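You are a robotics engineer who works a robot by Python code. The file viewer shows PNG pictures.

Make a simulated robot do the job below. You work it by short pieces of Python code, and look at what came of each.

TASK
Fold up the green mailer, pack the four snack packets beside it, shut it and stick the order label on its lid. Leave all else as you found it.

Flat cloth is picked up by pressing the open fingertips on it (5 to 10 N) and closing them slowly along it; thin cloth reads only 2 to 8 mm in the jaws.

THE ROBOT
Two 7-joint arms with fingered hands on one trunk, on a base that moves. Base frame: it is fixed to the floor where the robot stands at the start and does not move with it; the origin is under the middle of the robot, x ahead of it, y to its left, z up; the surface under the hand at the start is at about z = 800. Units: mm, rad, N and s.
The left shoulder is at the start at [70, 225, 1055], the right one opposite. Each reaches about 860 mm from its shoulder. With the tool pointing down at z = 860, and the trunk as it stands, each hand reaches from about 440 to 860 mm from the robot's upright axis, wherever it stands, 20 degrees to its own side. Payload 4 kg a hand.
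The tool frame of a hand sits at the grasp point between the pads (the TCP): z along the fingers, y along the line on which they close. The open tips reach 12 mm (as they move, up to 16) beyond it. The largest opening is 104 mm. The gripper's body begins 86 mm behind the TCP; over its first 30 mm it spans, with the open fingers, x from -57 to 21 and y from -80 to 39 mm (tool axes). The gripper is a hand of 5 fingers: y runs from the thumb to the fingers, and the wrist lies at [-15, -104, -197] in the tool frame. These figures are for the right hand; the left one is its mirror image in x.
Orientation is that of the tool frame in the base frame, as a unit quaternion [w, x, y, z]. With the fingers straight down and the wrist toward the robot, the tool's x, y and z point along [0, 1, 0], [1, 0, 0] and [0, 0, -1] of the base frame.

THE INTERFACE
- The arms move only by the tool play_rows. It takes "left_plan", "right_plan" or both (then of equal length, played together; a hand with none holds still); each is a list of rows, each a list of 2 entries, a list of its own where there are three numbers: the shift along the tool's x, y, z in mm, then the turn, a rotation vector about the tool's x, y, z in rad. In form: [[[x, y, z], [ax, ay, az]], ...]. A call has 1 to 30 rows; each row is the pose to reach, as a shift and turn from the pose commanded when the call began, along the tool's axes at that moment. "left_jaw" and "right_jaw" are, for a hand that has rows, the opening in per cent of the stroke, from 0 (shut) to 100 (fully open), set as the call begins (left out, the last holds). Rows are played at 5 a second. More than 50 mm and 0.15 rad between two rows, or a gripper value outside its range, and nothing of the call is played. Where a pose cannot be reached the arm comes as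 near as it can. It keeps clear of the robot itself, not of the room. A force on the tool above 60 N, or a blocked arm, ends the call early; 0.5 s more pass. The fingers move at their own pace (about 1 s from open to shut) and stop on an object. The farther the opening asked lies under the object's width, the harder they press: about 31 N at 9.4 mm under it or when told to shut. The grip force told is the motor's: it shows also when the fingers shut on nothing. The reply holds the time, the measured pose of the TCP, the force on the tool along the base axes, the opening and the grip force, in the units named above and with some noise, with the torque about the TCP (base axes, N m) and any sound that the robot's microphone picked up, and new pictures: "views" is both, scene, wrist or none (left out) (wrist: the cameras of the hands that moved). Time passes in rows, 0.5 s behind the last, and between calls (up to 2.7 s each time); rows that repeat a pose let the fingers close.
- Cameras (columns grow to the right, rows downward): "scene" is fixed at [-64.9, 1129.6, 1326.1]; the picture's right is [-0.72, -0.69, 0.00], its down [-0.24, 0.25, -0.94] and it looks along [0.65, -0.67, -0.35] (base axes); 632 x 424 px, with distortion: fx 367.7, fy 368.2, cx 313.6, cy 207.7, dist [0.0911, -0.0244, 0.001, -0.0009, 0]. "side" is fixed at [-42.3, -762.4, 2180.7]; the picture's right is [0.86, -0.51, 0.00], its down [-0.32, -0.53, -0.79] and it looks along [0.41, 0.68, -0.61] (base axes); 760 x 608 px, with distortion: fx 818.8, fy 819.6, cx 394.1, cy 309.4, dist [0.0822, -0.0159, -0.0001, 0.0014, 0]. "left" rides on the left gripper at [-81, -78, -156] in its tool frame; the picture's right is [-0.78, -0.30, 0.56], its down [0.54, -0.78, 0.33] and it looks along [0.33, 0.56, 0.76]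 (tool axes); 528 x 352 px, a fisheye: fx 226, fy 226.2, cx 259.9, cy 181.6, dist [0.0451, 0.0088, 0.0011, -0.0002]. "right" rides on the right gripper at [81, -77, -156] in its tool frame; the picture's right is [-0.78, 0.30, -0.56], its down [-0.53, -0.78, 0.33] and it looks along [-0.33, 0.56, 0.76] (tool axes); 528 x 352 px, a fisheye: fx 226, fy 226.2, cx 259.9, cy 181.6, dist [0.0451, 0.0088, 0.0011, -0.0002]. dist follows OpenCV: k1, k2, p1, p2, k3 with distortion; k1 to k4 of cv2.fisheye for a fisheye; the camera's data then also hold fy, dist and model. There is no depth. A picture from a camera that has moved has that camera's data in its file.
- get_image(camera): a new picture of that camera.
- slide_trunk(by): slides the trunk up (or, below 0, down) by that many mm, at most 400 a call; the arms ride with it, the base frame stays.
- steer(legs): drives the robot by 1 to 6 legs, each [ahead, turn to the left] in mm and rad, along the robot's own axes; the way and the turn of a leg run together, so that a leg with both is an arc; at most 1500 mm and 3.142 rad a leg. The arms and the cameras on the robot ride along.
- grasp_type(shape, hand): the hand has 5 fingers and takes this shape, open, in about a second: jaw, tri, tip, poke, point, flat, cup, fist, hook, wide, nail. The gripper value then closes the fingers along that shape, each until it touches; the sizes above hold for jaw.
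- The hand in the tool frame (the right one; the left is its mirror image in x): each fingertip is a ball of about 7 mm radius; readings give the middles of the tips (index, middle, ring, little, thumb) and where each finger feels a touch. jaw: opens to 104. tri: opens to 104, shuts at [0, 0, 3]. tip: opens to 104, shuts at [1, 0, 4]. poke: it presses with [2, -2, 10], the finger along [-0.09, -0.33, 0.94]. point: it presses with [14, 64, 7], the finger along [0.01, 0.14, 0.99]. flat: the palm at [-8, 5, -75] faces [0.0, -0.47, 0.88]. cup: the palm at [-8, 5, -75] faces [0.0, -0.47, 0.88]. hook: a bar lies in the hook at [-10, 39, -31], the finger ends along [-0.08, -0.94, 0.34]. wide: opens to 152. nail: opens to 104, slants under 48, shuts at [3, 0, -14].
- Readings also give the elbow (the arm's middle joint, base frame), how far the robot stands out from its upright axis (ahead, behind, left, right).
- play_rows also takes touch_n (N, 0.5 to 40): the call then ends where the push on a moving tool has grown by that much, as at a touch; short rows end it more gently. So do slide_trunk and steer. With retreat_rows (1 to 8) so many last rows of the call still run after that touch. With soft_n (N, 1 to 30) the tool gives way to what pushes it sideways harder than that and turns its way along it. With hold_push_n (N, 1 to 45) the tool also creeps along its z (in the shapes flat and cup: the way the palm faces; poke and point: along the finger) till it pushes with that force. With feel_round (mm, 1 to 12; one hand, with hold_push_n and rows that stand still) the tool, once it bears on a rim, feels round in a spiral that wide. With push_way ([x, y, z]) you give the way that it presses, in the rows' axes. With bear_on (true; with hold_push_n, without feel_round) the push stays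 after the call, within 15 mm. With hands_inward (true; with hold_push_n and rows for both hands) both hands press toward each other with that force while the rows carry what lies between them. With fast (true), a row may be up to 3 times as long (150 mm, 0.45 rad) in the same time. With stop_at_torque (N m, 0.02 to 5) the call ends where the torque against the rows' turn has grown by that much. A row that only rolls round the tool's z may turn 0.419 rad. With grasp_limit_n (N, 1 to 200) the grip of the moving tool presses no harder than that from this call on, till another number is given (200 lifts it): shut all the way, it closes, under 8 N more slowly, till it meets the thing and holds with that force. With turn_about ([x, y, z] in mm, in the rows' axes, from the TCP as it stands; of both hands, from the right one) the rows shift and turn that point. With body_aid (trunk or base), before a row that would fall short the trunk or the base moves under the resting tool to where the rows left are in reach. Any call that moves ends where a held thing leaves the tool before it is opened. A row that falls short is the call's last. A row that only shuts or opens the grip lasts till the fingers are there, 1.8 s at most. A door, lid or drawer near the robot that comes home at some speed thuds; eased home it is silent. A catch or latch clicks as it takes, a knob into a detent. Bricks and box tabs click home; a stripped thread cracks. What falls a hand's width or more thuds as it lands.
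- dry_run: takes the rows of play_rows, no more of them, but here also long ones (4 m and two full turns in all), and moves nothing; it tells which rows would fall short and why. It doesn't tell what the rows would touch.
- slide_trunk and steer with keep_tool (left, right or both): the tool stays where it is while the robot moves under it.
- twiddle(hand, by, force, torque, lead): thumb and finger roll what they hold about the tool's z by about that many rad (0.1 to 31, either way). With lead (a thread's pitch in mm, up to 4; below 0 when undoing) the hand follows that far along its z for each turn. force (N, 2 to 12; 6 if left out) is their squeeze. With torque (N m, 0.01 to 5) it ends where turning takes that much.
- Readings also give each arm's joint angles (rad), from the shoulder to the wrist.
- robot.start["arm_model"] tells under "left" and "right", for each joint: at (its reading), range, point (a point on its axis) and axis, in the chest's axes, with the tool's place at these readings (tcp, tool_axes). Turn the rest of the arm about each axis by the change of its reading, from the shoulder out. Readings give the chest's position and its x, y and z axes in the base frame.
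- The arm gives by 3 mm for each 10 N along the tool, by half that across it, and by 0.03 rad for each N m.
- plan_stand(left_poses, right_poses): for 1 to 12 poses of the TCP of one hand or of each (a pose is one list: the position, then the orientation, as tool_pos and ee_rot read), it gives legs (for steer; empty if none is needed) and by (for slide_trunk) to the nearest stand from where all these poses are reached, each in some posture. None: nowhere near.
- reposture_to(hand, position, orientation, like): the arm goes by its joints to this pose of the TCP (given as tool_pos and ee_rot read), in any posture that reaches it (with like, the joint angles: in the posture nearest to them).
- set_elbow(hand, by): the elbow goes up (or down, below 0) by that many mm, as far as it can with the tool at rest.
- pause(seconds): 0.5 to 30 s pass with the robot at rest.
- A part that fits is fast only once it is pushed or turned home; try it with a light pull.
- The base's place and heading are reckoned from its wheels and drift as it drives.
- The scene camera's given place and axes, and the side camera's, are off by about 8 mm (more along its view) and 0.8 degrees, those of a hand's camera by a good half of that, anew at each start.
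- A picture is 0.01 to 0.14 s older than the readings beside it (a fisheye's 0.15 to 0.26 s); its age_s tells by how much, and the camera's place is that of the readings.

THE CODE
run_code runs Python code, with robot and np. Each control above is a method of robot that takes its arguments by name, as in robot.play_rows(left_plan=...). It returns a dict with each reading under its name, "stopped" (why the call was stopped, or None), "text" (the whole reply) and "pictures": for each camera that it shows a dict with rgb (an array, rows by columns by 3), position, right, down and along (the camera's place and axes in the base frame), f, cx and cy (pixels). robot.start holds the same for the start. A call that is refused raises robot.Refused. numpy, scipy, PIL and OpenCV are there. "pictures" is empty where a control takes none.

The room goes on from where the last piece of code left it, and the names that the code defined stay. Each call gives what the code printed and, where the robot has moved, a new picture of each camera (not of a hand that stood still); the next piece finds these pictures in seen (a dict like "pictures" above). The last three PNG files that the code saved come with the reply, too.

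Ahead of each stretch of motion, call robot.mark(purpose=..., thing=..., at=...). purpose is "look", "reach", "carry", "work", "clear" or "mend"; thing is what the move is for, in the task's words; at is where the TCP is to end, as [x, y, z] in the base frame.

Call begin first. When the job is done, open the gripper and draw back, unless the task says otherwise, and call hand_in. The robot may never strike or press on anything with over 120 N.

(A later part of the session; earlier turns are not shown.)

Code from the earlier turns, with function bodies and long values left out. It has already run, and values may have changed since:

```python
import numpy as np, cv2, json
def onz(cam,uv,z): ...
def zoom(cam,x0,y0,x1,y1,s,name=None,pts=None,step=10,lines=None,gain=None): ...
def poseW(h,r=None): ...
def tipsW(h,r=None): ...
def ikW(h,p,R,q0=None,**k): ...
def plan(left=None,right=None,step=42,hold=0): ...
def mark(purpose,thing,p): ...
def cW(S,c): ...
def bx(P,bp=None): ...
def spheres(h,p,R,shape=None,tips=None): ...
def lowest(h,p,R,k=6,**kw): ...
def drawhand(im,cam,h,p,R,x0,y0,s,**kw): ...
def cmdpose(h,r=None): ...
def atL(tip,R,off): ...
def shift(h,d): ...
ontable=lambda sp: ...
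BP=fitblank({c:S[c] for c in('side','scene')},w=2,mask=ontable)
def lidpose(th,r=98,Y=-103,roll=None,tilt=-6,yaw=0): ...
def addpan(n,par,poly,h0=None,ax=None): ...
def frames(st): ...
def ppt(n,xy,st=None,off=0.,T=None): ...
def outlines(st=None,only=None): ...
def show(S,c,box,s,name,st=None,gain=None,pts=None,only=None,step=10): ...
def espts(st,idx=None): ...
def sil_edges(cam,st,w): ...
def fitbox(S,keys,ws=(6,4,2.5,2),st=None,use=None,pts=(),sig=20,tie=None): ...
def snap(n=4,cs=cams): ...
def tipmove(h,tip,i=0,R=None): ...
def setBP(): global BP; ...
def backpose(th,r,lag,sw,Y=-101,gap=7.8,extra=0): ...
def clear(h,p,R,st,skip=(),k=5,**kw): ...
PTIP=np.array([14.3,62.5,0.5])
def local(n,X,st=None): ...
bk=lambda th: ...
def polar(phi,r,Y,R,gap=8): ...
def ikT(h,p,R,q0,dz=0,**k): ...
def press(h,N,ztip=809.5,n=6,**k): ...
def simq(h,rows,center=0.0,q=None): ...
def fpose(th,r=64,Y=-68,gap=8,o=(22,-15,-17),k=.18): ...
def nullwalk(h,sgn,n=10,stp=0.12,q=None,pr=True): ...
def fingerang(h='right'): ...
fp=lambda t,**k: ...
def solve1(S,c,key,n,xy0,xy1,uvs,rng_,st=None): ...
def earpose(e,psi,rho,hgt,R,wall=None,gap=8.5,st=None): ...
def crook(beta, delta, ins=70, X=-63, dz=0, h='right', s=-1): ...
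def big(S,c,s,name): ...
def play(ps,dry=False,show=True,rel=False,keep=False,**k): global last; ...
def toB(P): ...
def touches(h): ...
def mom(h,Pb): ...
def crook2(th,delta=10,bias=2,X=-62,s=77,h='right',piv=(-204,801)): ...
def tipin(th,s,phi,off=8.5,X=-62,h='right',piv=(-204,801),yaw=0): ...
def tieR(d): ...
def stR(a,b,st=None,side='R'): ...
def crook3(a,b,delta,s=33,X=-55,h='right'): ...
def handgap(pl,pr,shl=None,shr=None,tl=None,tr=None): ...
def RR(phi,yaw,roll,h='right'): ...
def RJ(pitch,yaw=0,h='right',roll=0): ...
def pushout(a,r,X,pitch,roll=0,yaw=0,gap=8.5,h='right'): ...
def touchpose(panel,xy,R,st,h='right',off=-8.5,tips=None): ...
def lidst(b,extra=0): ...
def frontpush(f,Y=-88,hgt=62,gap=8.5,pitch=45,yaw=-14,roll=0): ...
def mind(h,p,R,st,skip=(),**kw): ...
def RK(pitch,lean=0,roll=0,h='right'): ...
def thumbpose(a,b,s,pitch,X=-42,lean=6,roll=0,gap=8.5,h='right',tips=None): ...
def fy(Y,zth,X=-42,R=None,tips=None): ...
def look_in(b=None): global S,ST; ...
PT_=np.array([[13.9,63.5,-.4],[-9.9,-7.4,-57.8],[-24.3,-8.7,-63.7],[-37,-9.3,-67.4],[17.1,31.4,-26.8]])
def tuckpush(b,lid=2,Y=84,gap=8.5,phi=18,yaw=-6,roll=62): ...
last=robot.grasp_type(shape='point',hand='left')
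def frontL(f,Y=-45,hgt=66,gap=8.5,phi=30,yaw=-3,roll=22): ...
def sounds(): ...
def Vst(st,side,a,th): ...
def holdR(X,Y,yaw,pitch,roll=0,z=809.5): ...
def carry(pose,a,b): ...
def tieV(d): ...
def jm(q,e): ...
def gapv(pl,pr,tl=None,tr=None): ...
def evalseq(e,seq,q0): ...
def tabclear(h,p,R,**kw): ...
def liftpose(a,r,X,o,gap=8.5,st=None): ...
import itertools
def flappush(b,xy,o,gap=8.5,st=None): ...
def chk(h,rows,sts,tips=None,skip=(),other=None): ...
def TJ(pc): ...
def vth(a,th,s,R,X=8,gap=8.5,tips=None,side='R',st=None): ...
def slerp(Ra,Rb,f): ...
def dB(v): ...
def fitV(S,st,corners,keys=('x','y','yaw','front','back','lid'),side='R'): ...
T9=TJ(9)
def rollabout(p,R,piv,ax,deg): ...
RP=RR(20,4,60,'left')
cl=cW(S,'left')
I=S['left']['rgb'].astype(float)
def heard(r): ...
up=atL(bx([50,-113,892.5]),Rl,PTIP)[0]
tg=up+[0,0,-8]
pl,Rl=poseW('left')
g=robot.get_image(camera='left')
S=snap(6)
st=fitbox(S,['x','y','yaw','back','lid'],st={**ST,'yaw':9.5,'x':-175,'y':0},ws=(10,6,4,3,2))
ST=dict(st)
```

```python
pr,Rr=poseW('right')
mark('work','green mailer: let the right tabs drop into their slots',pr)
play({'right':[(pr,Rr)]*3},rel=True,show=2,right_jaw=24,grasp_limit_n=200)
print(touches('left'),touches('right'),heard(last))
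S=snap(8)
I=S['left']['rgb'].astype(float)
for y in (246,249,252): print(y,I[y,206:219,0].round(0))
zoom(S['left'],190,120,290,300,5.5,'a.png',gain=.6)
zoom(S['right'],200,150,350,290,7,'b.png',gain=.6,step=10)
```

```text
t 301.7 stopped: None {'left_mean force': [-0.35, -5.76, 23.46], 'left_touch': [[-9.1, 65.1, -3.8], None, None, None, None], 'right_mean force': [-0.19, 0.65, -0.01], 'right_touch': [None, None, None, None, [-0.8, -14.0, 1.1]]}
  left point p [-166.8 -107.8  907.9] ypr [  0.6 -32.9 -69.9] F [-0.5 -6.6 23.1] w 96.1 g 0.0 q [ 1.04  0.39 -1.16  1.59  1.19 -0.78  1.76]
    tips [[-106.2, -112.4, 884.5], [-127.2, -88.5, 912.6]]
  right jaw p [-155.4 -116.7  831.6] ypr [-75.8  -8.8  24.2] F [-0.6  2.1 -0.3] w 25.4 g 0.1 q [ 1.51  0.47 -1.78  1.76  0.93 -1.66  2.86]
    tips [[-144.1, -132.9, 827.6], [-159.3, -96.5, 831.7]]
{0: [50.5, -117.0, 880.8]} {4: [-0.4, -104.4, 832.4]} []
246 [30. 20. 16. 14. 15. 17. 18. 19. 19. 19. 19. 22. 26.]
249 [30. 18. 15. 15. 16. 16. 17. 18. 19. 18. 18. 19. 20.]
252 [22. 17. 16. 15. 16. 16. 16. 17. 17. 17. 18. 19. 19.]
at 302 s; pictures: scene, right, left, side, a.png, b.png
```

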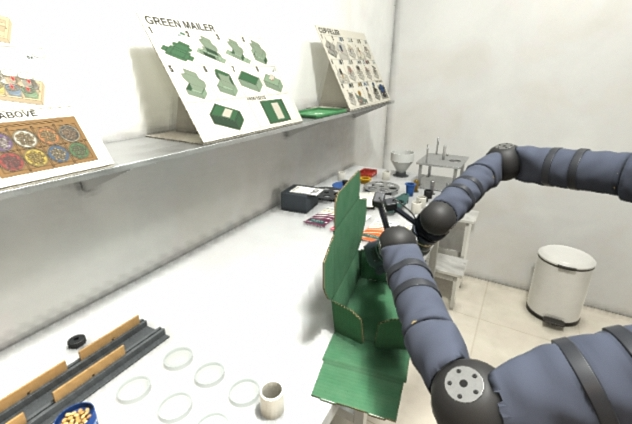

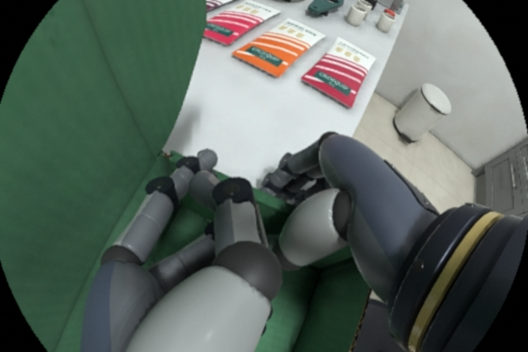

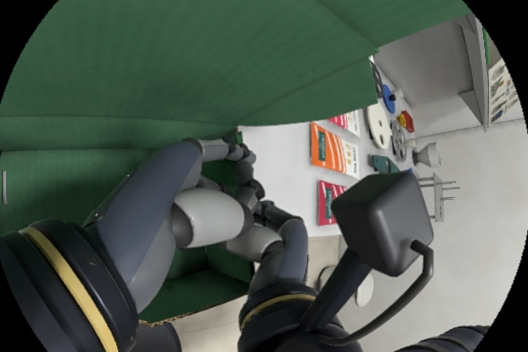

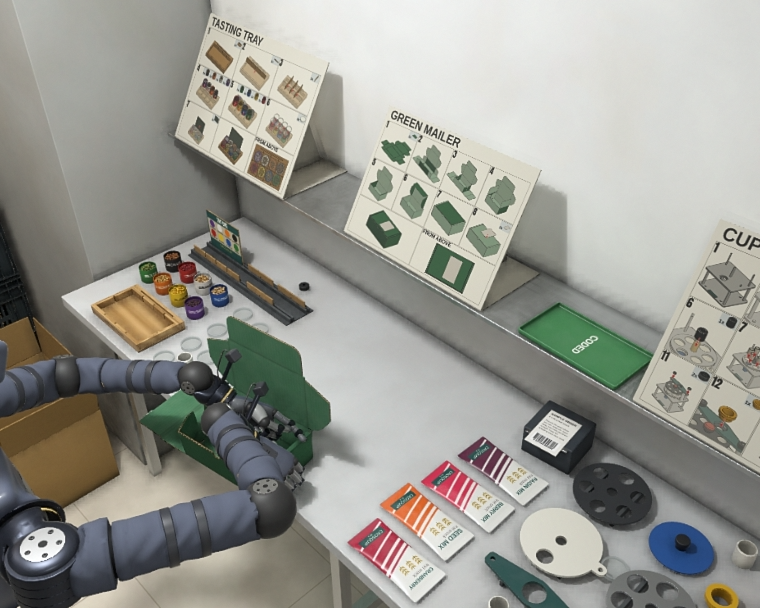

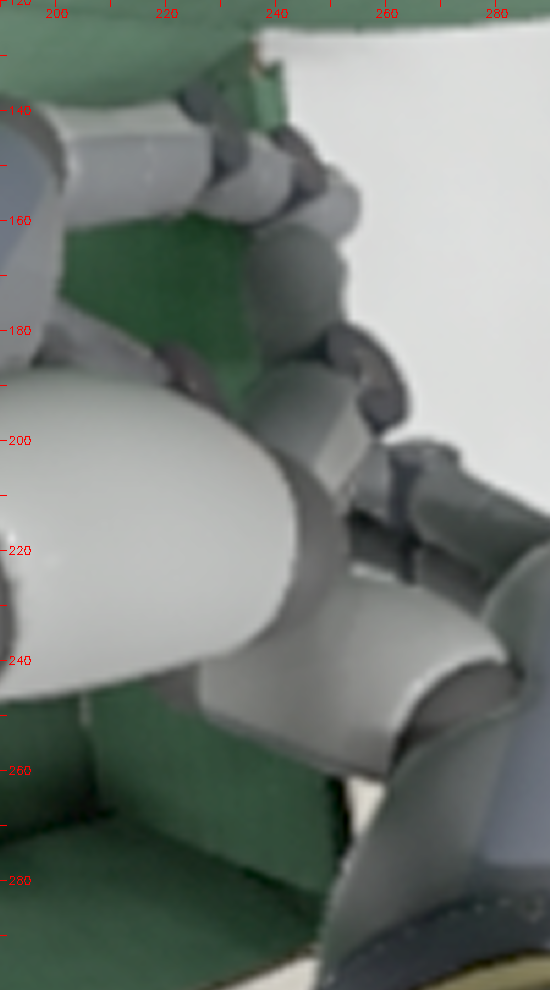

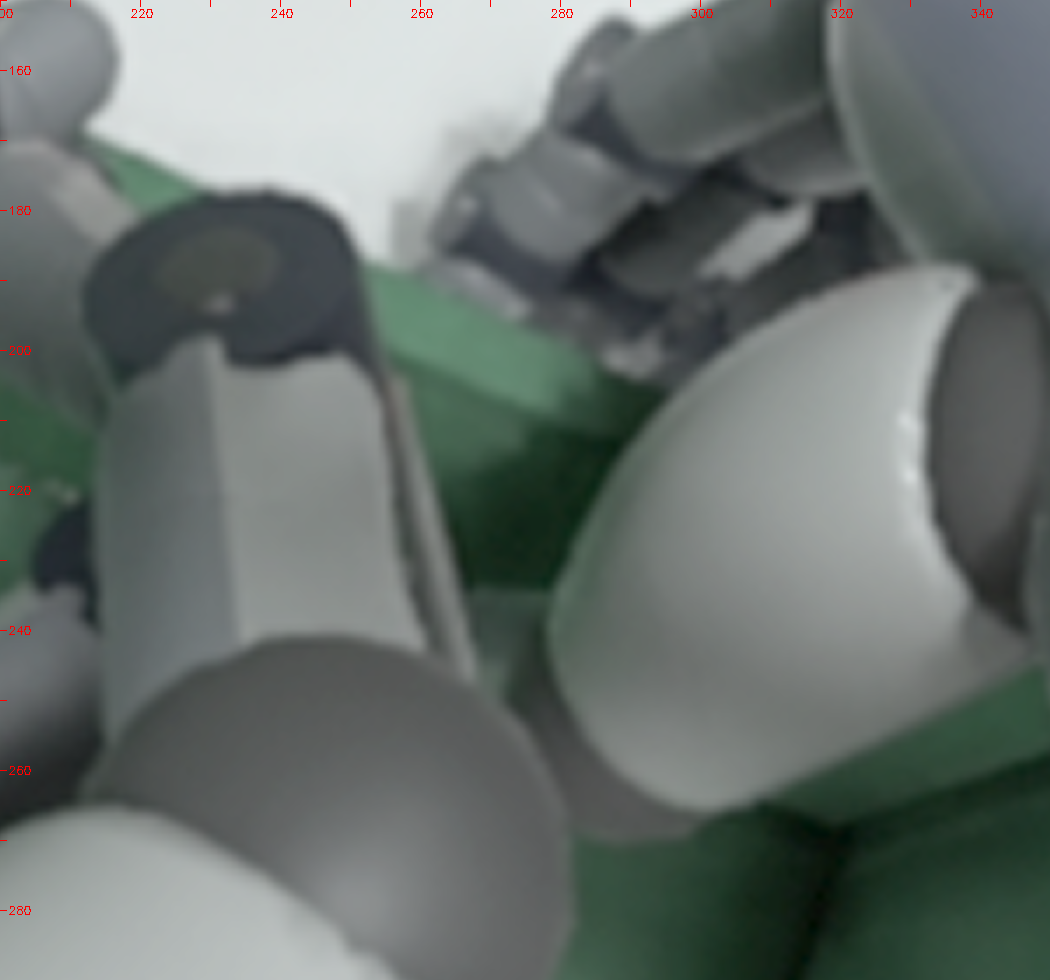

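```python
st=fitbox(S,['x','y','yaw','back','lid'],st=ST,ws=(4,3,2));ST=dict(st);setBP()
pl,Rl=poseW('left');piv=bx([50.5,-119,881]);ax=dB([1,0,0])
sk=[(a,b) for a in ('tip0','f0') for b in ('topR','inR','outR','earBR')]
print('finger dir',toB(bx([0,0,0])+Rl@np.array([-.01,.14,.99])))
for d in (0,10,18,24):
    p,R=rollabout(pl,Rl,piv,ax,-d);q,e,_,pts=ikW('left',p,R)
    print(d,(toB(bx([0,0,0])+R@np.array([-.01,.14,.99]))).round(2),round(jm(q,e),2),clear('left',p,R,ST,tips=PT_,skip=('tip0','f0'),k=4),handgap((p,R),poseW('right'),tl=PT_),toB(pts[-2]).round(0),toB(pts[3]).round(0))
```

```text
{'x': -176.9, 'y': -0.3, 'yaw': 10.1, 'back': 84.2, 'lid': 5.7} med res 0.27
  edges {'base': 24, 'front': 21, 'back': 19, 'lid': 7, 'tuck': 70, 'flapL': 39, 'outL': 16, 'inL': 44, 'flapR': 52, 'earBR': 11, 'outR': 16, 'earBL': 9, 'inR': 1, 'topR': 3}
finger dir [-0.21 -0.91 -0.35]
0 [-0.21 -0.91 -0.35] 0.77 palm/lid 26 thtip/inR 28 thtip/topR 28 thtip/outR 32 f1/th 23 [ -35.   90. 1010.] [-167.  365.  952.]
10 [-0.21 -0.96 -0.19] 0.8 palm/lid 26 thtip/topR 27 thtip/inR 27 thtip/outR 32 f1/th 23 [-35. 109. 971.] [-185.  378.  928.]
18 [-0.21 -0.98 -0.05] 0.8 wrist/earFL 13 palm/lid 26 thtip/inR 26 thtip/topR 26 f2/th 22 [-35. 119. 939.] [-199.  382.  910.]
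24 [-0.21 -0.98  0.05] 0.77 wrist/earFL -13 wrist/front 12 wrist/earBL 24 thtip/topR 26 f2/th 20 [-35. 124. 914.] [-218.  374.  887.]
at 302 s; pictures: none, as the robot has not moved
```

```python
pr,Rr=poseW('right')
mark('work','green mailer: press right inner wall out against the ears',pr)
play({'right':[(pr+dB([0,-2.5,0]),Rr)]*4},rel=True,show=2,right_jaw=0,grasp_limit_n=9)
print(touches('left'),touches('right'),heard(last))
if last['right_width']<9.5:
    pl,Rl=poseW('left')
    rows=[rollabout(pl,Rl,piv,ax,-18*f) for f in (.12,.35,.6,.82,1,1,1)]
    mark('work','green mailer: press right top down',rows[-1][0])
    play({'left':rows},rel=True,show=2,hold_push_n=21,push_way=[float(v) for v in Rl.T@[0,0,-1]])
    print(touches('left'),touches('right'),heard(last))
S=snap(6)
zoom(S['left'],190,100,320,320,4.5,'a.png',gain=.6)
zoom(S['right'],150,120,350,290,5.5,'b.png',gain=.6,step=10)
```

```text
t 302.9 stopped: None {'left_mean force': [-0.22, -5.22, 23.31], 'left_touch': [[-9.2, 65.3, -3.3], None, None, None, None], 'right_mean force': [-0.57, 0.73, 0.09], 'right_touch': [[5.8, -2.3, 4.8], None, [-27.9, -1.7, 1.7], None, [0.4, -14.9, 3.0]]}
  left point p [-166.7 -107.7  907.9] ypr [  0.6 -32.9 -69.9] F [-1.  -5.  23.4] w 96.1 g 0.1 q [ 1.04  0.39 -1.16  1.59  1.19 -0.78  1.76]
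    tips [[-106.0, -112.3, 884.5], [-127.1, -88.4, 912.6]]
  right jaw p [-155.4 -121.8  832. ] ypr [-75.8  -8.8  24.3] F [-0.8  0.1  1.1] w 5.4 g 9.1 q [ 1.51  0.48 -1.78  1.77  0.92 -1.66  2.86]
    tips [[-147.2, -123.1, 829.4], [-158.7, -99.0, 832.1]]
{0: [50.6, -117.4, 880.6]} {0: [7.0, -120.3, 830.4], 2: [-25.0, -121.5, 819.4], 4: [0.4, -108.2, 831.7]} []
t 304.9 stopped: None {'left_mean force': [0.0, -6.1, 22.23], 'left_touch': [[-9.7, 64.0, -8.9], None, None, None, None], 'right_mean force': [0.44, -0.84, -0.1], 'right_touch': [[6.9, -2.9, 4.8], [-10.5, -2.8, 2.7], [-27.6, -2.7, 0.4], None, [-0.1, -12.7, 1.6]]}
  left point p [-169.2  -99.1  904.9] ypr [ -9.4 -28.6 -90.2] F [-2.5 -4.5 22.4] w 96.1 g 0.0 q [ 0.84  0.42 -1.05  1.56  1.43 -0.48  1.44]
    tips [[-109.2, -107.6, 886.9], [-129.8, -78.7, 905.5]]
  right jaw p [-155.1 -121.6  831.9] ypr [-75.6  -8.5  24.2] F [ 0.  -0.8 -0.6] w 4.2 g 8.6 q [ 1.51  0.48 -1.78  1.77  0.92 -1.66  2.86]
    tips [[-146.8, -121.4, 830.6], [-159.1, -103.9, 832.6]]
{0: [50.7, -110.4, 882.8]} {0: [8.2, -119.5, 830.8], 1: [-8.5, -120.1, 825.6], 2: [-25.1, -120.7, 820.8], 4: [-0.2, -110.4, 832.3]} []
at 305 s; pictures: scene, right, left, side, a.png, b.png
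```

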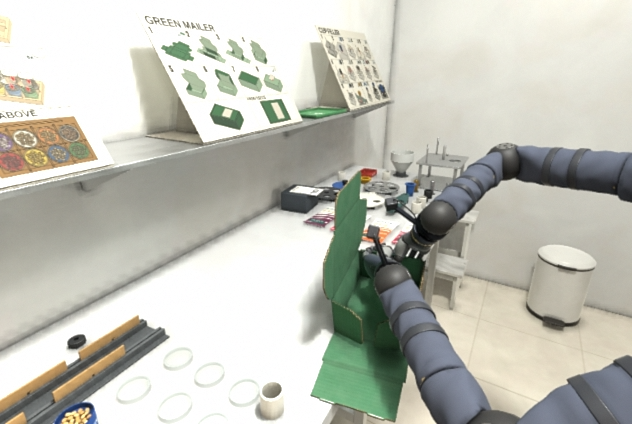

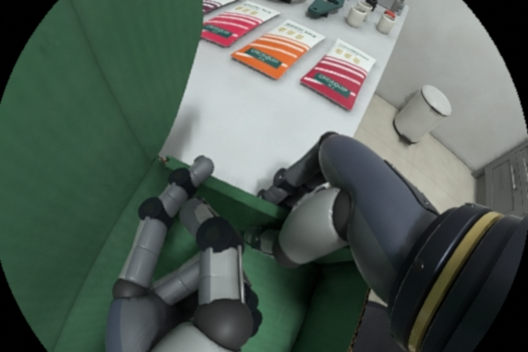

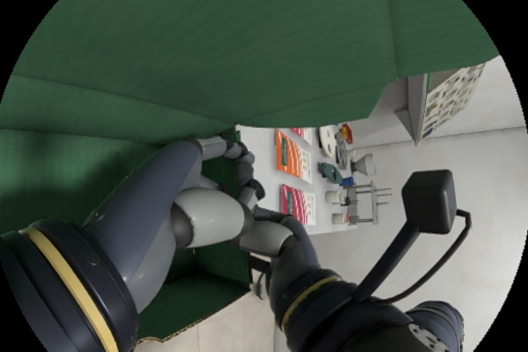

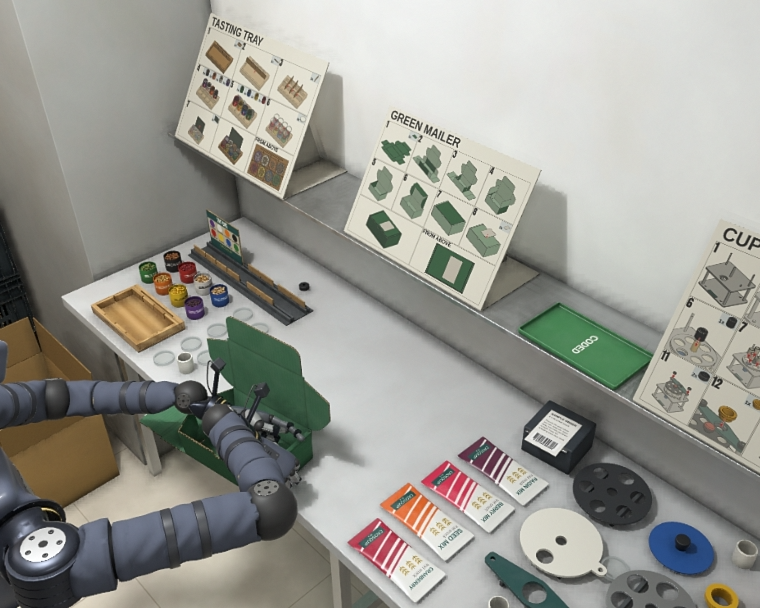

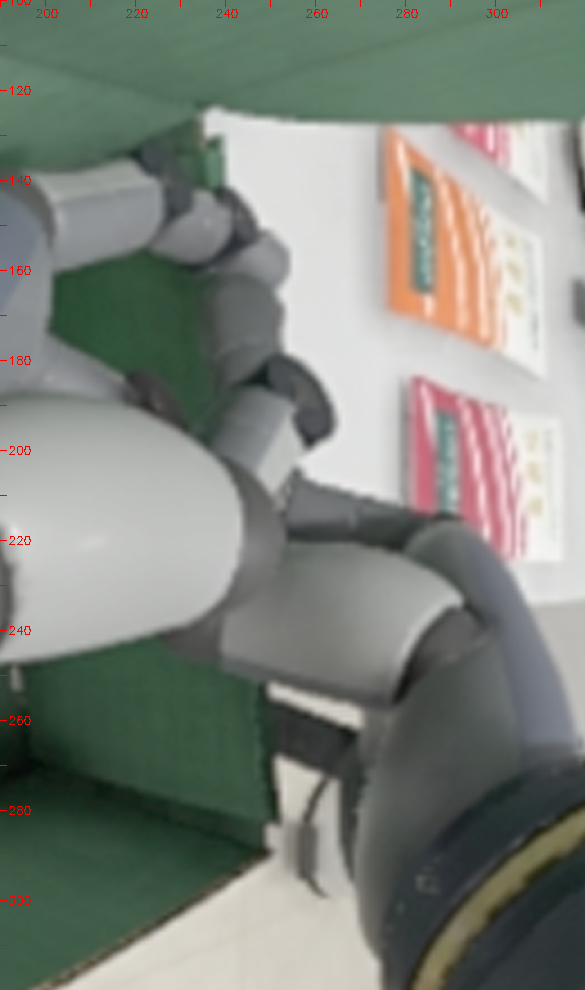

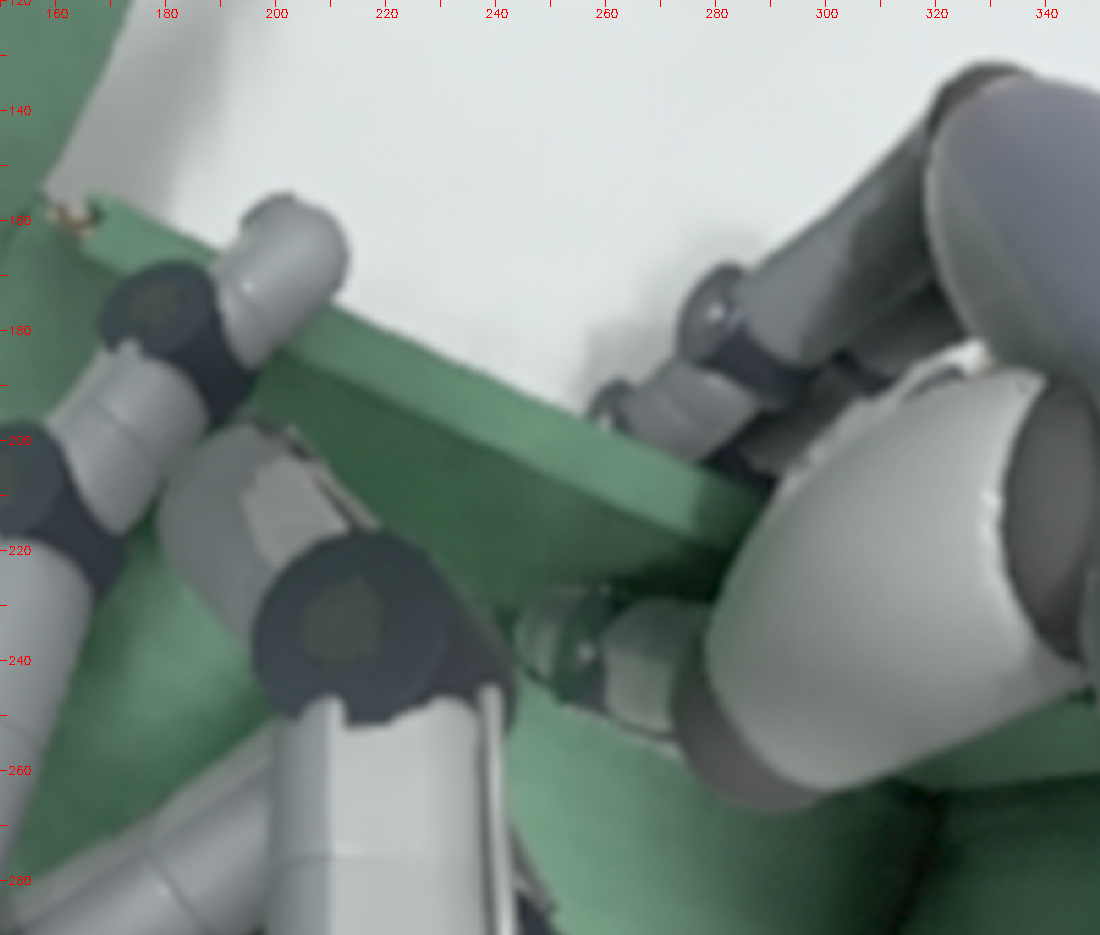

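```python
S=snap(12,['left','right'])
zoom(S['left'],170,235,260,300,12,'a.png',gain=.45,step=5)
zoom(S['left'],215,115,260,150,22,'b.png',gain=.6,step=5)
zoom(S['right'],148,145,190,180,22,'c.png',gain=.7,step=5)
I=S['left']['rgb'].astype(float)
for y in (246,249,252,255,258,262): print(y,I[y,187:202,0].round(0),'G',I[y,187:202,1].round(0))
cl=cW(S,'left');print(toB(cl['position']))
```

```text
246 [ 79. 100. 117. 125. 128. 128. 124. 116. 108. 101.  91.  83.  80.  74.  64.] G [ 80. 101. 119. 127. 131. 130. 126. 118. 110. 103.  93.  87.  84.  79.  70.]
249 [17. 16. 16. 15. 15. 28. 63. 38. 14.  9. 10. 10. 11. 13. 15.] G [26. 26. 26. 25. 23. 34. 66. 42. 20. 17. 20. 22. 24. 27. 29.]
252 [15. 15. 15. 15. 14. 25. 57. 53. 26. 11. 10. 10. 11. 12. 13.] G [27. 27. 27. 26. 24. 32. 61. 56. 32. 19. 20. 22. 24. 25. 28.]
255 [15. 15. 14. 14. 14. 13. 15. 17. 16. 11. 10.  9. 10. 11. 12.] G [27. 26. 25. 25. 24. 22. 23. 23. 22. 19. 20. 21. 22. 24. 26.]
258 [13. 12. 11. 10. 10. 10.  9.  8.  6.  6.  9.  9.  9. 11. 12.] G [24. 22. 21. 20. 19. 19. 17. 15. 13. 13. 18. 19. 20. 23. 25.]
262 [7. 7. 6. 6. 6. 5. 5. 4. 2. 2. 6. 7. 7. 8. 8.] G [16. 15. 14. 13. 13. 12. 11.  9.  6.  7. 12. 15. 16. 18. 20.]
[  12.67   57.97 1015.56]
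at 305 s; pictures: a.png, b.png, c.png
```

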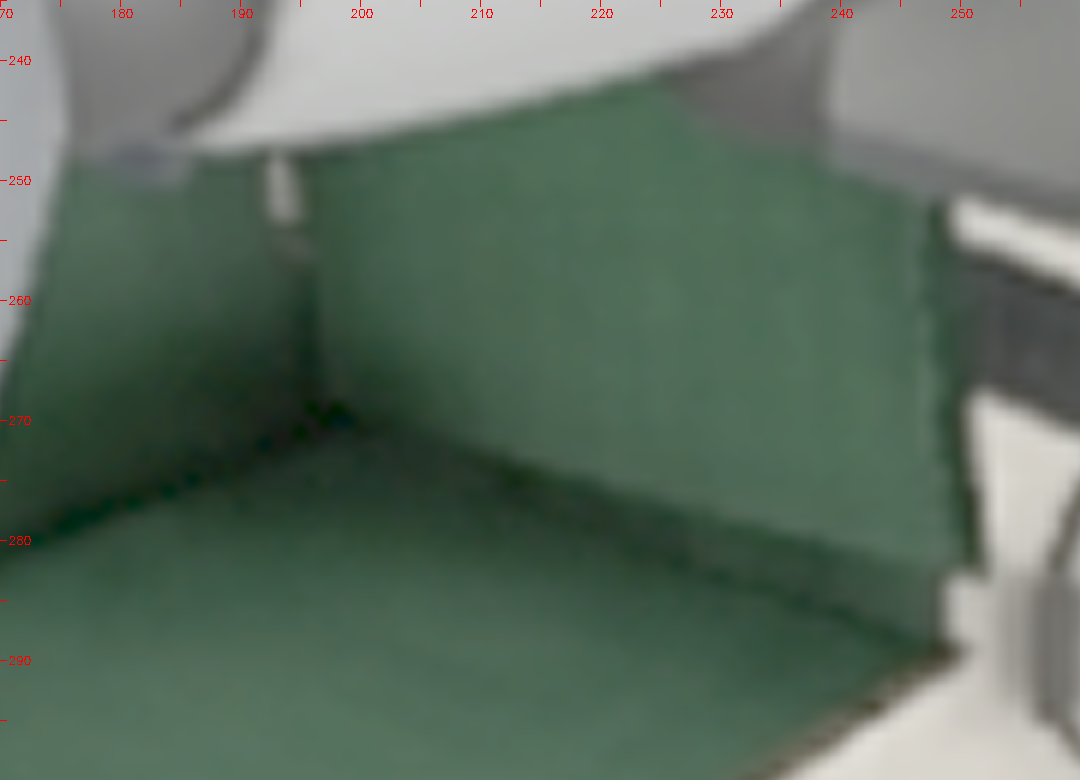

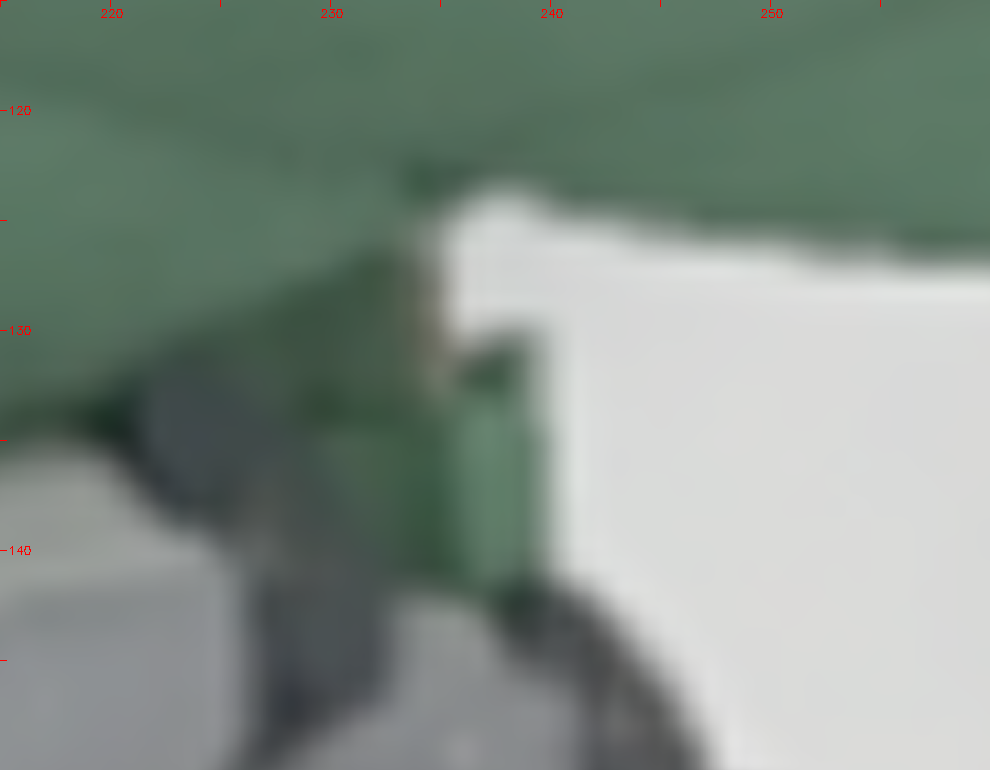

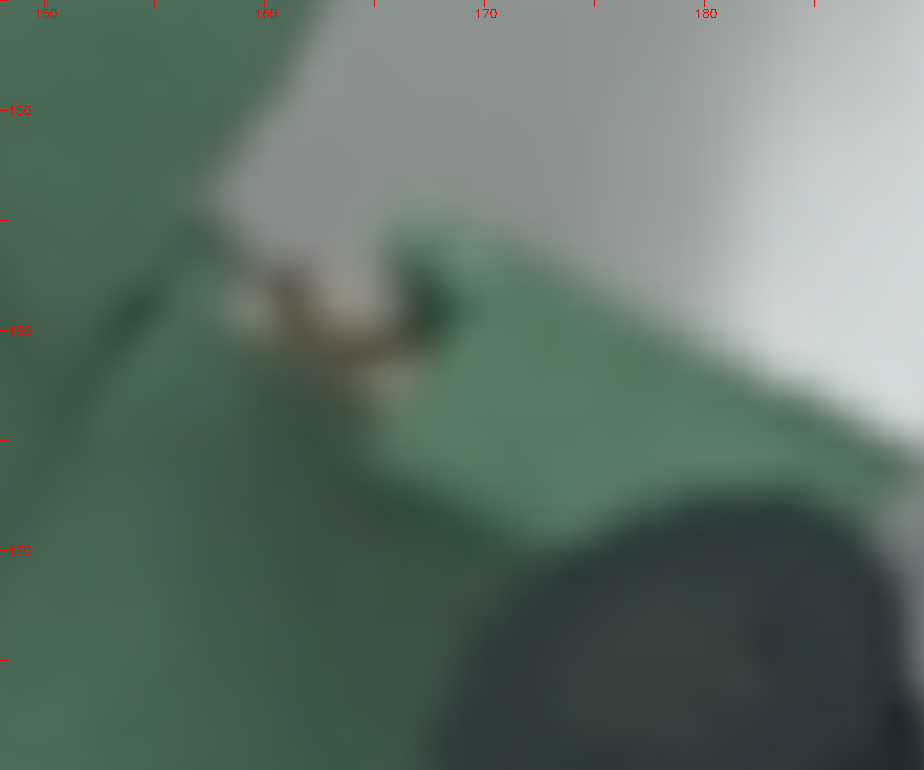

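```python
pr,Rr=poseW('right')
mark('work','green mailer: let the right tabs drop into their slots',pr)
play({'right':[(pr+dB([0,2,0]),Rr)]*3},rel=True,show=2,right_jaw=17,grasp_limit_n=200)
print(touches('left'),touches('right'),heard(last))
S=snap(8)
I=S['left']['rgb'].astype(float)
for y in (249,252,255,258,262): print(y,I[y,183:202,0].round(0))
zoom(S['left'],170,235,260,300,12,'a.png',gain=.45,step=5)
zoom(S['right'],150,120,350,290,5.5,'b.png',gain=.6,step=10)
```

```text
t 306.0 stopped: None {'left_mean force': [-0.48, -4.05, 21.44], 'left_touch': [[-9.5, 62.3, -7.3], None, None, None, None], 'right_mean force': [0.09, -0.97, 0.12], 'heard': 'click, click'}
  left point p [-167.6  -99.7  905.3] ypr [ -9.1 -28.7 -90.1] F [-0.6 -4.3 20.3] w 96.1 g 0.1 q [ 0.84  0.42 -1.05  1.56  1.43 -0.48  1.44]
    tips [[-108.1, -109.2, 887.2], [-128.3, -79.1, 905.9]]
  right jaw p [-156.3 -118.4  832.2] ypr [-75.6  -8.7  24.2] F [ 0.2 -0.7 -1.1] w 19.4 g 0.1 q [ 1.51  0.48 -1.78  1.77  0.92 -1.66  2.86]
    tips [[-143.5, -133.9, 829.2], [-160.0, -99.4, 833.1]]
{0: [50.1, -112.0, 883.7]} {} ['heard: click, click']
249 [33. 38. 38. 27. 17. 15. 15. 15. 15. 15. 22. 16. 13. 14. 15. 16. 17. 17. 16.]
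252 [18. 18. 18. 17. 16. 16. 15. 15. 15. 14. 12. 11. 11. 13. 13. 14. 15. 15. 15.]
255 [18. 17. 17. 16. 16. 15. 14. 13. 13. 12. 11. 11. 11. 10. 11. 11. 11. 13. 14.]
258 [16. 15. 14. 14. 13. 11. 10.  9.  9.  8.  8.  6.  5.  7.  8.  8.  8. 10. 11.]
262 [11. 10.  8.  9.  8.  7.  6.  6.  6.  6.  6.  5.  2.  1.  5.  6.  6.  7.  8.]
at 306 s; pictures: scene, right, side, a.png, b.png
```

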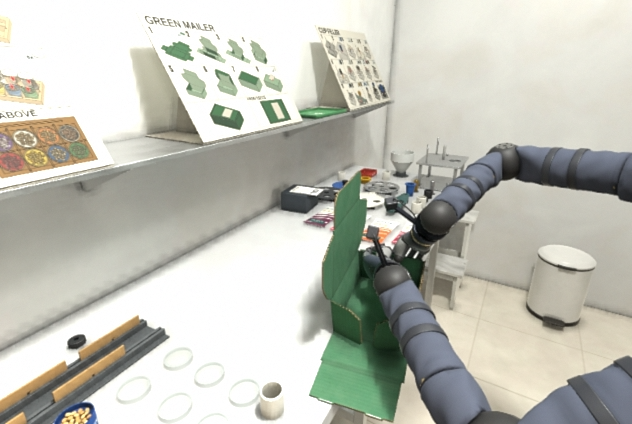

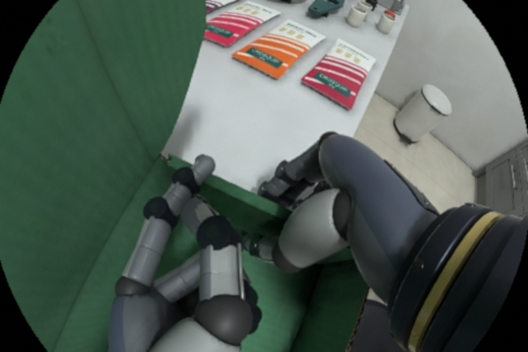

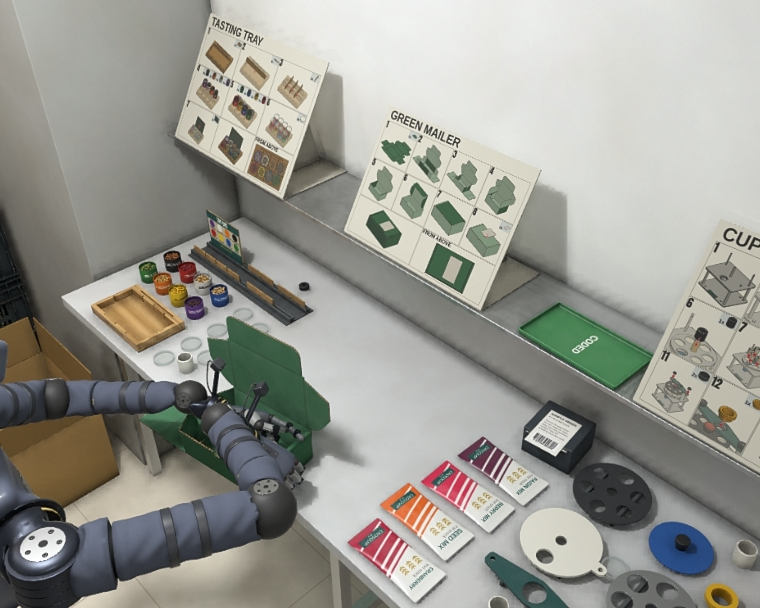

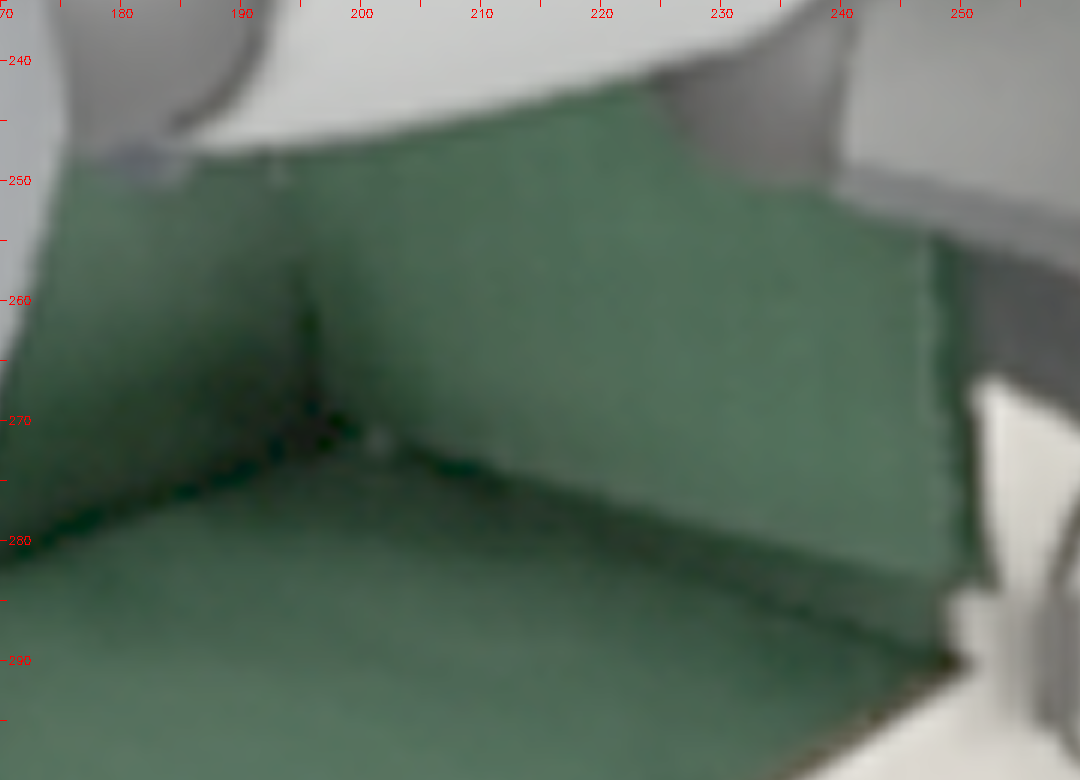

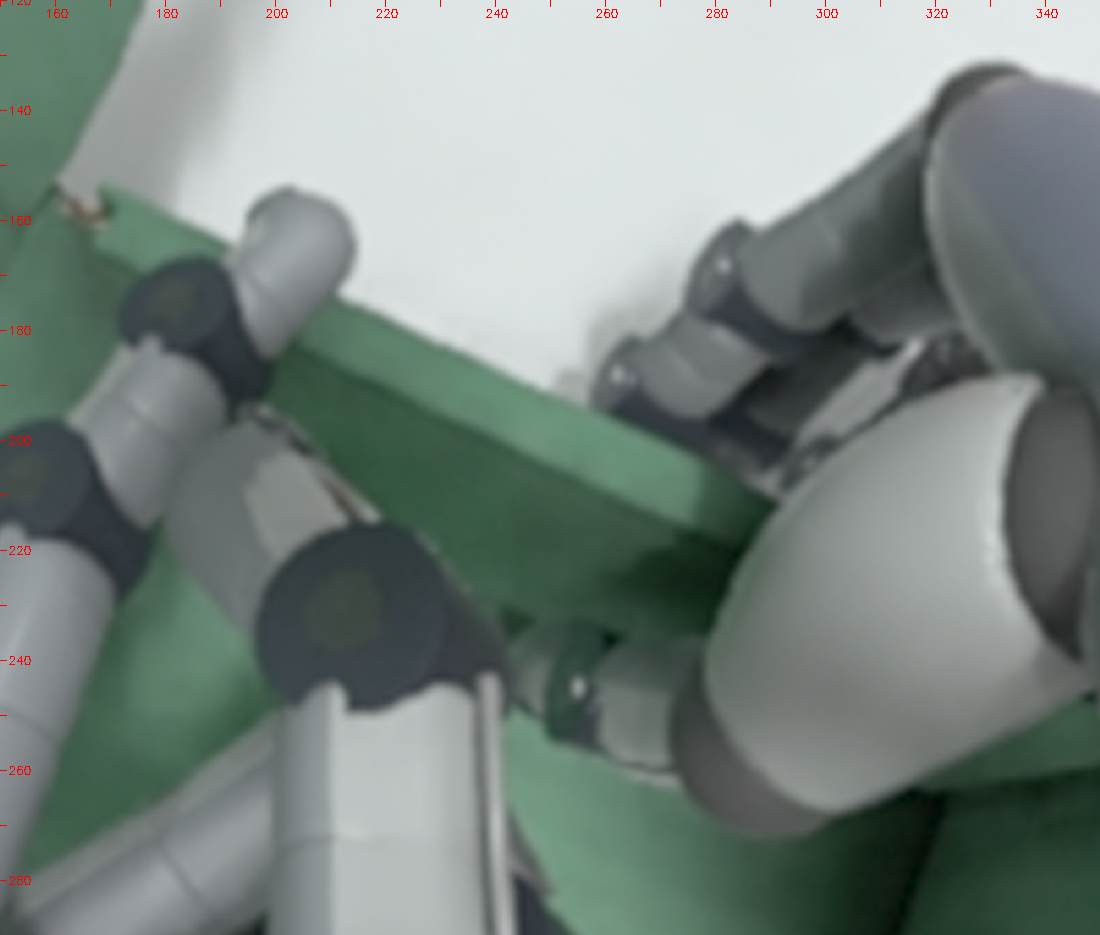

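```python
st=fitbox(S,['x','y','yaw','back','lid'],st=ST,ws=(4,3,2));ST=dict(st);setBP()
pr,Rr=poseW('right')
for tgt in ([-186,-8,np.radians(-3)],[-186,-20,np.radians(-5)],[-180,0,np.radians(0)]):
    w=[carry((pr,Rr),BP,np.array(tgt))]
    ps=plan(right=w,step=14);Q_=simq('right',ps['right']);print(tgt,Q_[-1][0],Q_[-1][1]);play(ps,dry=True,rel=True)
# left pinch postures for the candidate box poses
BP0=BP.copy()
for tgt in ([-177,0,np.radians(10)],[-180,0,0],[-186,-8,np.radians(-3)],[-186,-20,np.radians(-5)]):
    BP=np.array(tgt,float);R=RK(77,23,3,'left');p,_=atL(bx([14,126,834]),R,T9[0])
    q,e,_,_=ikW('left',p,R,np.array([1.5,.5,-1.75,1.8,.95,-1.6,2.8]));print(np.round(tgt,2),q,round(e,1))
BP=BP0
```

```text
{'x': -175.7, 'y': 1.6, 'yaw': 9.7, 'back': 84.6, 'lid': 5.9} med res 0.27
  edges {'base': 23, 'front': 43, 'back': 18, 'lid': 7, 'tuck': 70, 'flapL': 40, 'earBL': 13, 'inL': 39, 'flapR': 57, 'earBR': 10, 'outR': 19, 'outL': 14, 'earFR': 11, 'topR': 2, 'inR': 3}
[-186, -8, np.float64(-0.05235987755982989)] [ 1.51  0.51 -1.79  1.82  0.92 -1.67  2.88] 3.421610799297801e-13
2 rows: every row is in reach
[-186, -20, np.float64(-0.08726646259971647)] [ 1.51  0.54 -1.79  1.84  0.91 -1.66  2.87] 3.1857515273015704e-13
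2 rows: every row is in reach
[-180, 0, np.float64(0.0)] [ 1.51  0.48 -1.79  1.79  0.92 -1.66  2.87] 3.246481198645335e-13
1 rows: every row is in reach
[-177.      0.      0.17] [ 1.27  0.4  -1.47  1.77  0.83 -1.99  3.  ] 0.9
[-180    0    0] [ 1.39  0.45 -1.61  1.78  0.88 -1.8   2.89] 0.0
[-186.     -8.     -0.05] [ 1.38  0.44 -1.61  1.78  0.86 -1.78  2.85] 0.0
[-186.    -20.     -0.09] [ 1.38  0.42 -1.6   1.76  0.85 -1.77  2.82] 0.0
at 306 s; pictures: scene, side
```

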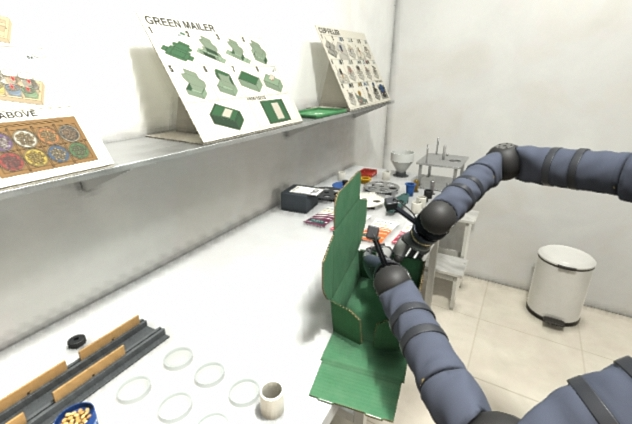

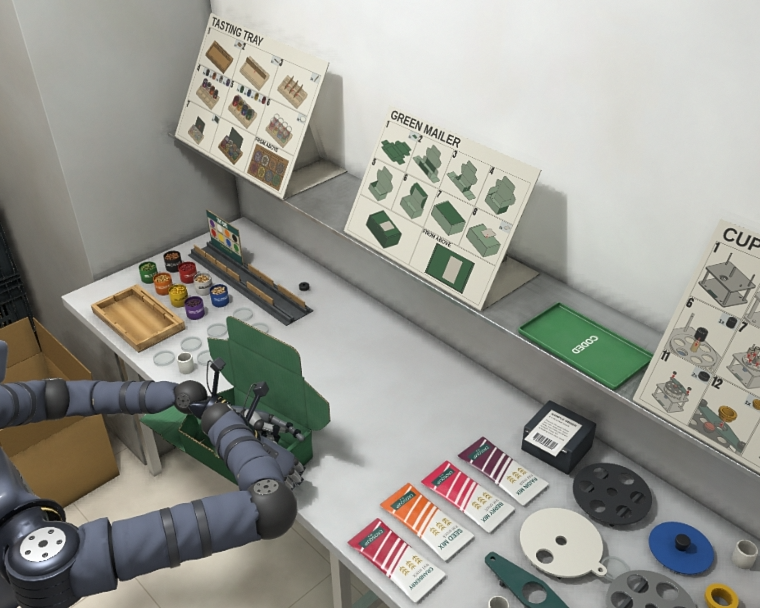

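```python
now=[ST['x'],ST['y'],ST['yaw']]
for tgt in ([-186,-8,-3],[-182,-10,-1]):
    w=[carry((pr,Rr),now,tgt)]
    ps=plan(right=w,step=14);Q_=simq('right',ps['right']);print(tgt,Q_[-1][0],Q_[-1][1]);play(ps,dry=True,rel=True)
STa={**ST,'x':-186,'y':-8,'yaw':-3,'front':85,'back':85,'earFL':76,'earBL':70}
BP0=BP.copy();BP=np.array([-186,-8,np.radians(-3)])
T45=TJ(45)
def Lth(a,th,s,o,X,gap=8.5,tips=T45,st=None):
    s_={**(st or STa),'outL':a,'topL':th/2,'inL':th/2}
    if a>70: s_.update(earFL=max(76,a),earBL=max(70,a))
    R=RK(*o,'left');c=ppt('inL',(X,207.5+s),s_,off=-gap)
    return (c-R@(tips[4]*[-1,1,1]),R),s_
q0=np.array([.7,1.3,-1.,1.8,2.1,-.8,1.6])
for o in itertools.product((5,15,25),(-10,0,10),(-10,5,20)):
    (p,R),s=Lth(0,0,66,o,-52,gap=11)
    q,e,_,pts=ikW('left',p,R,q0)
    print(o,q,round(jm(q,e),2),clear('left',p,R,s,tips=T45,k=2),tabclear('left',p,R,tips=T45))
BP=BP0
```

```text
[-186, -8, -3] [ 1.3   0.47 -1.54  1.83  0.84 -1.96  3.  ] 0.3376713874456905
7 rows: every row is in reach
[-182, -10, -1] [ 1.38  0.49 -1.64  1.82  0.89 -1.87  3.  ] 0.45427471972874744
6 rows: every row is in reach
(5, -10, -10) [ 0.88  0.86 -1.11  1.01  2.09 -1.58  1.64] 0.43 thtip/inL -3 th/inL 0 (-6, 38)
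(5, -10, 5) [ 0.77  0.9  -0.97  1.12  2.03 -1.43  1.47] 0.58 thtip/inL -3 th/inL 0 (-3, 36)
(5, -10, 20) [ 0.65  0.92 -0.83  1.2   1.99 -1.29  1.29] 0.72 thtip/inL -3 th/inL 0 (-9, 38)
(5, 0, -10) [ 0.8   0.9  -1.    1.11  2.05 -1.46  1.55] 0.54 thtip/inL -3 th/inL 0 (-2, 38)
(5, 0, 5) [ 0.68  0.92 -0.87  1.19  2.   -1.32  1.37] 0.69 thtip/inL -3 th/inL 0 (-3, 38)
(5, 0, 20) [ 0.56  0.92 -0.73  1.25  1.98 -1.19  1.16] 0.82 thtip/inL -2 th/inL 0 (-17, 42)
(5, 10, -10) [ 0.71  0.92 -0.9   1.18  2.01 -1.35  1.44] 0.66 thtip/inL -3 th/inL 0 (1, 40)
(5, 10, 5) [ 0.59  0.93 -0.77  1.25  1.99 -1.21  1.24] 0.8 thtip/inL -2 th/inL 0 (-11, 43)
(5, 10, 20) [ 0.47  0.91 -0.62  1.29  1.98 -1.1   1.01] 0.88 thtip/inL -2 th/inL 0 (-28, 34)
(15, -10, -10) [ 0.98  0.9  -1.23  1.12  2.   -1.53  1.74] 0.48 thtip/inL -4 th/inL -2 (1, 27)
(15, -10, 5) [ 0.88  0.95 -1.1   1.22  1.93 -1.39  1.58] 0.62 thtip/inL -4 th/inL -2 (-2, 21)
(15, -10, 20) [ 0.76  0.98 -0.97  1.3   1.89 -1.24  1.39] 0.76 thtip/inL -4 th/inL -2 (-12, 27)
(15, 0, -10) [ 0.88  0.96 -1.11  1.24  1.94 -1.4   1.68] 0.61 thtip/inL -4 th/inL -2 (4, 28)
(15, 0, 5) [ 0.78  0.99 -0.99  1.32  1.89 -1.25  1.5 ] 0.76 thtip/inL -4 th/inL -2 (-3, 24)
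(15, 0, 20) [ 0.66  1.01 -0.88  1.37  1.88 -1.1   1.29] 0.91 thtip/inL -4 th/inL -2 (-18, 40)
(15, 10, -10) [ 0.78  1.   -1.01  1.33  1.9  -1.26  1.6 ] 0.75 thtip/inL -4 th/inL -2 (6, 31)
(15, 10, 5) [ 0.67  1.03 -0.91  1.39  1.87 -1.1   1.4 ] 0.91 thtip/inL -4 th/inL -2 (-10, 34)
(15, 10, 20) [ 0.56  1.03 -0.8   1.43  1.89 -0.96  1.16] 0.98 thtip/inL -4 th/inL -2 (-27, 34)
(25, -10, -10) [ 1.09  0.92 -1.34  1.22  1.9  -1.51  1.86] 0.5 thtip/inL -6 th/inL -2 (4, 12)
(25, -10, 5) [ 0.99  0.97 -1.21  1.31  1.81 -1.38  1.69] 0.63 thtip/inL -6 th/inL -2 (-4, 30)
(25, -10, 20) [ 0.88  1.01 -1.09  1.38  1.75 -1.24  1.5 ] 0.77 thtip/inL -6 th/inL -2 (-16, 47)
(25, 0, -10) [ 0.98  0.99 -1.22  1.35  1.82 -1.37  1.83] 0.64 thtip/inL -6 th/inL -2 (7, 25)
(25, 0, 5) [ 0.88  1.03 -1.11  1.43  1.74 -1.22  1.65] 0.78 thtip/inL -6 th/inL -2 (-4, 46)
(25, 0, 20) [ 0.78  1.06 -1.02  1.48  1.72 -1.07  1.45] 0.94 thtip/inL -5 th/inL -2 (-18, 41)
(25, 10, -10) [ 0.87  1.05 -1.12  1.46  1.75 -1.21  1.79] 0.8 thtip/inL -6 th/inL -2 (9, 40)
(25, 10, 5) [ 0.78  1.09 -1.04  1.52  1.7  -1.05  1.6 ] 0.96 thtip/inL -5 th/inL -3 (-8, 51)
(25, 10, 20) [ 0.69  1.11 -0.97  1.56  1.7  -0.88  1.37] 0.95 thtip/inL -5 th/inL -3 (-25, 35)
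at 306 s; pictures: scene, side
```

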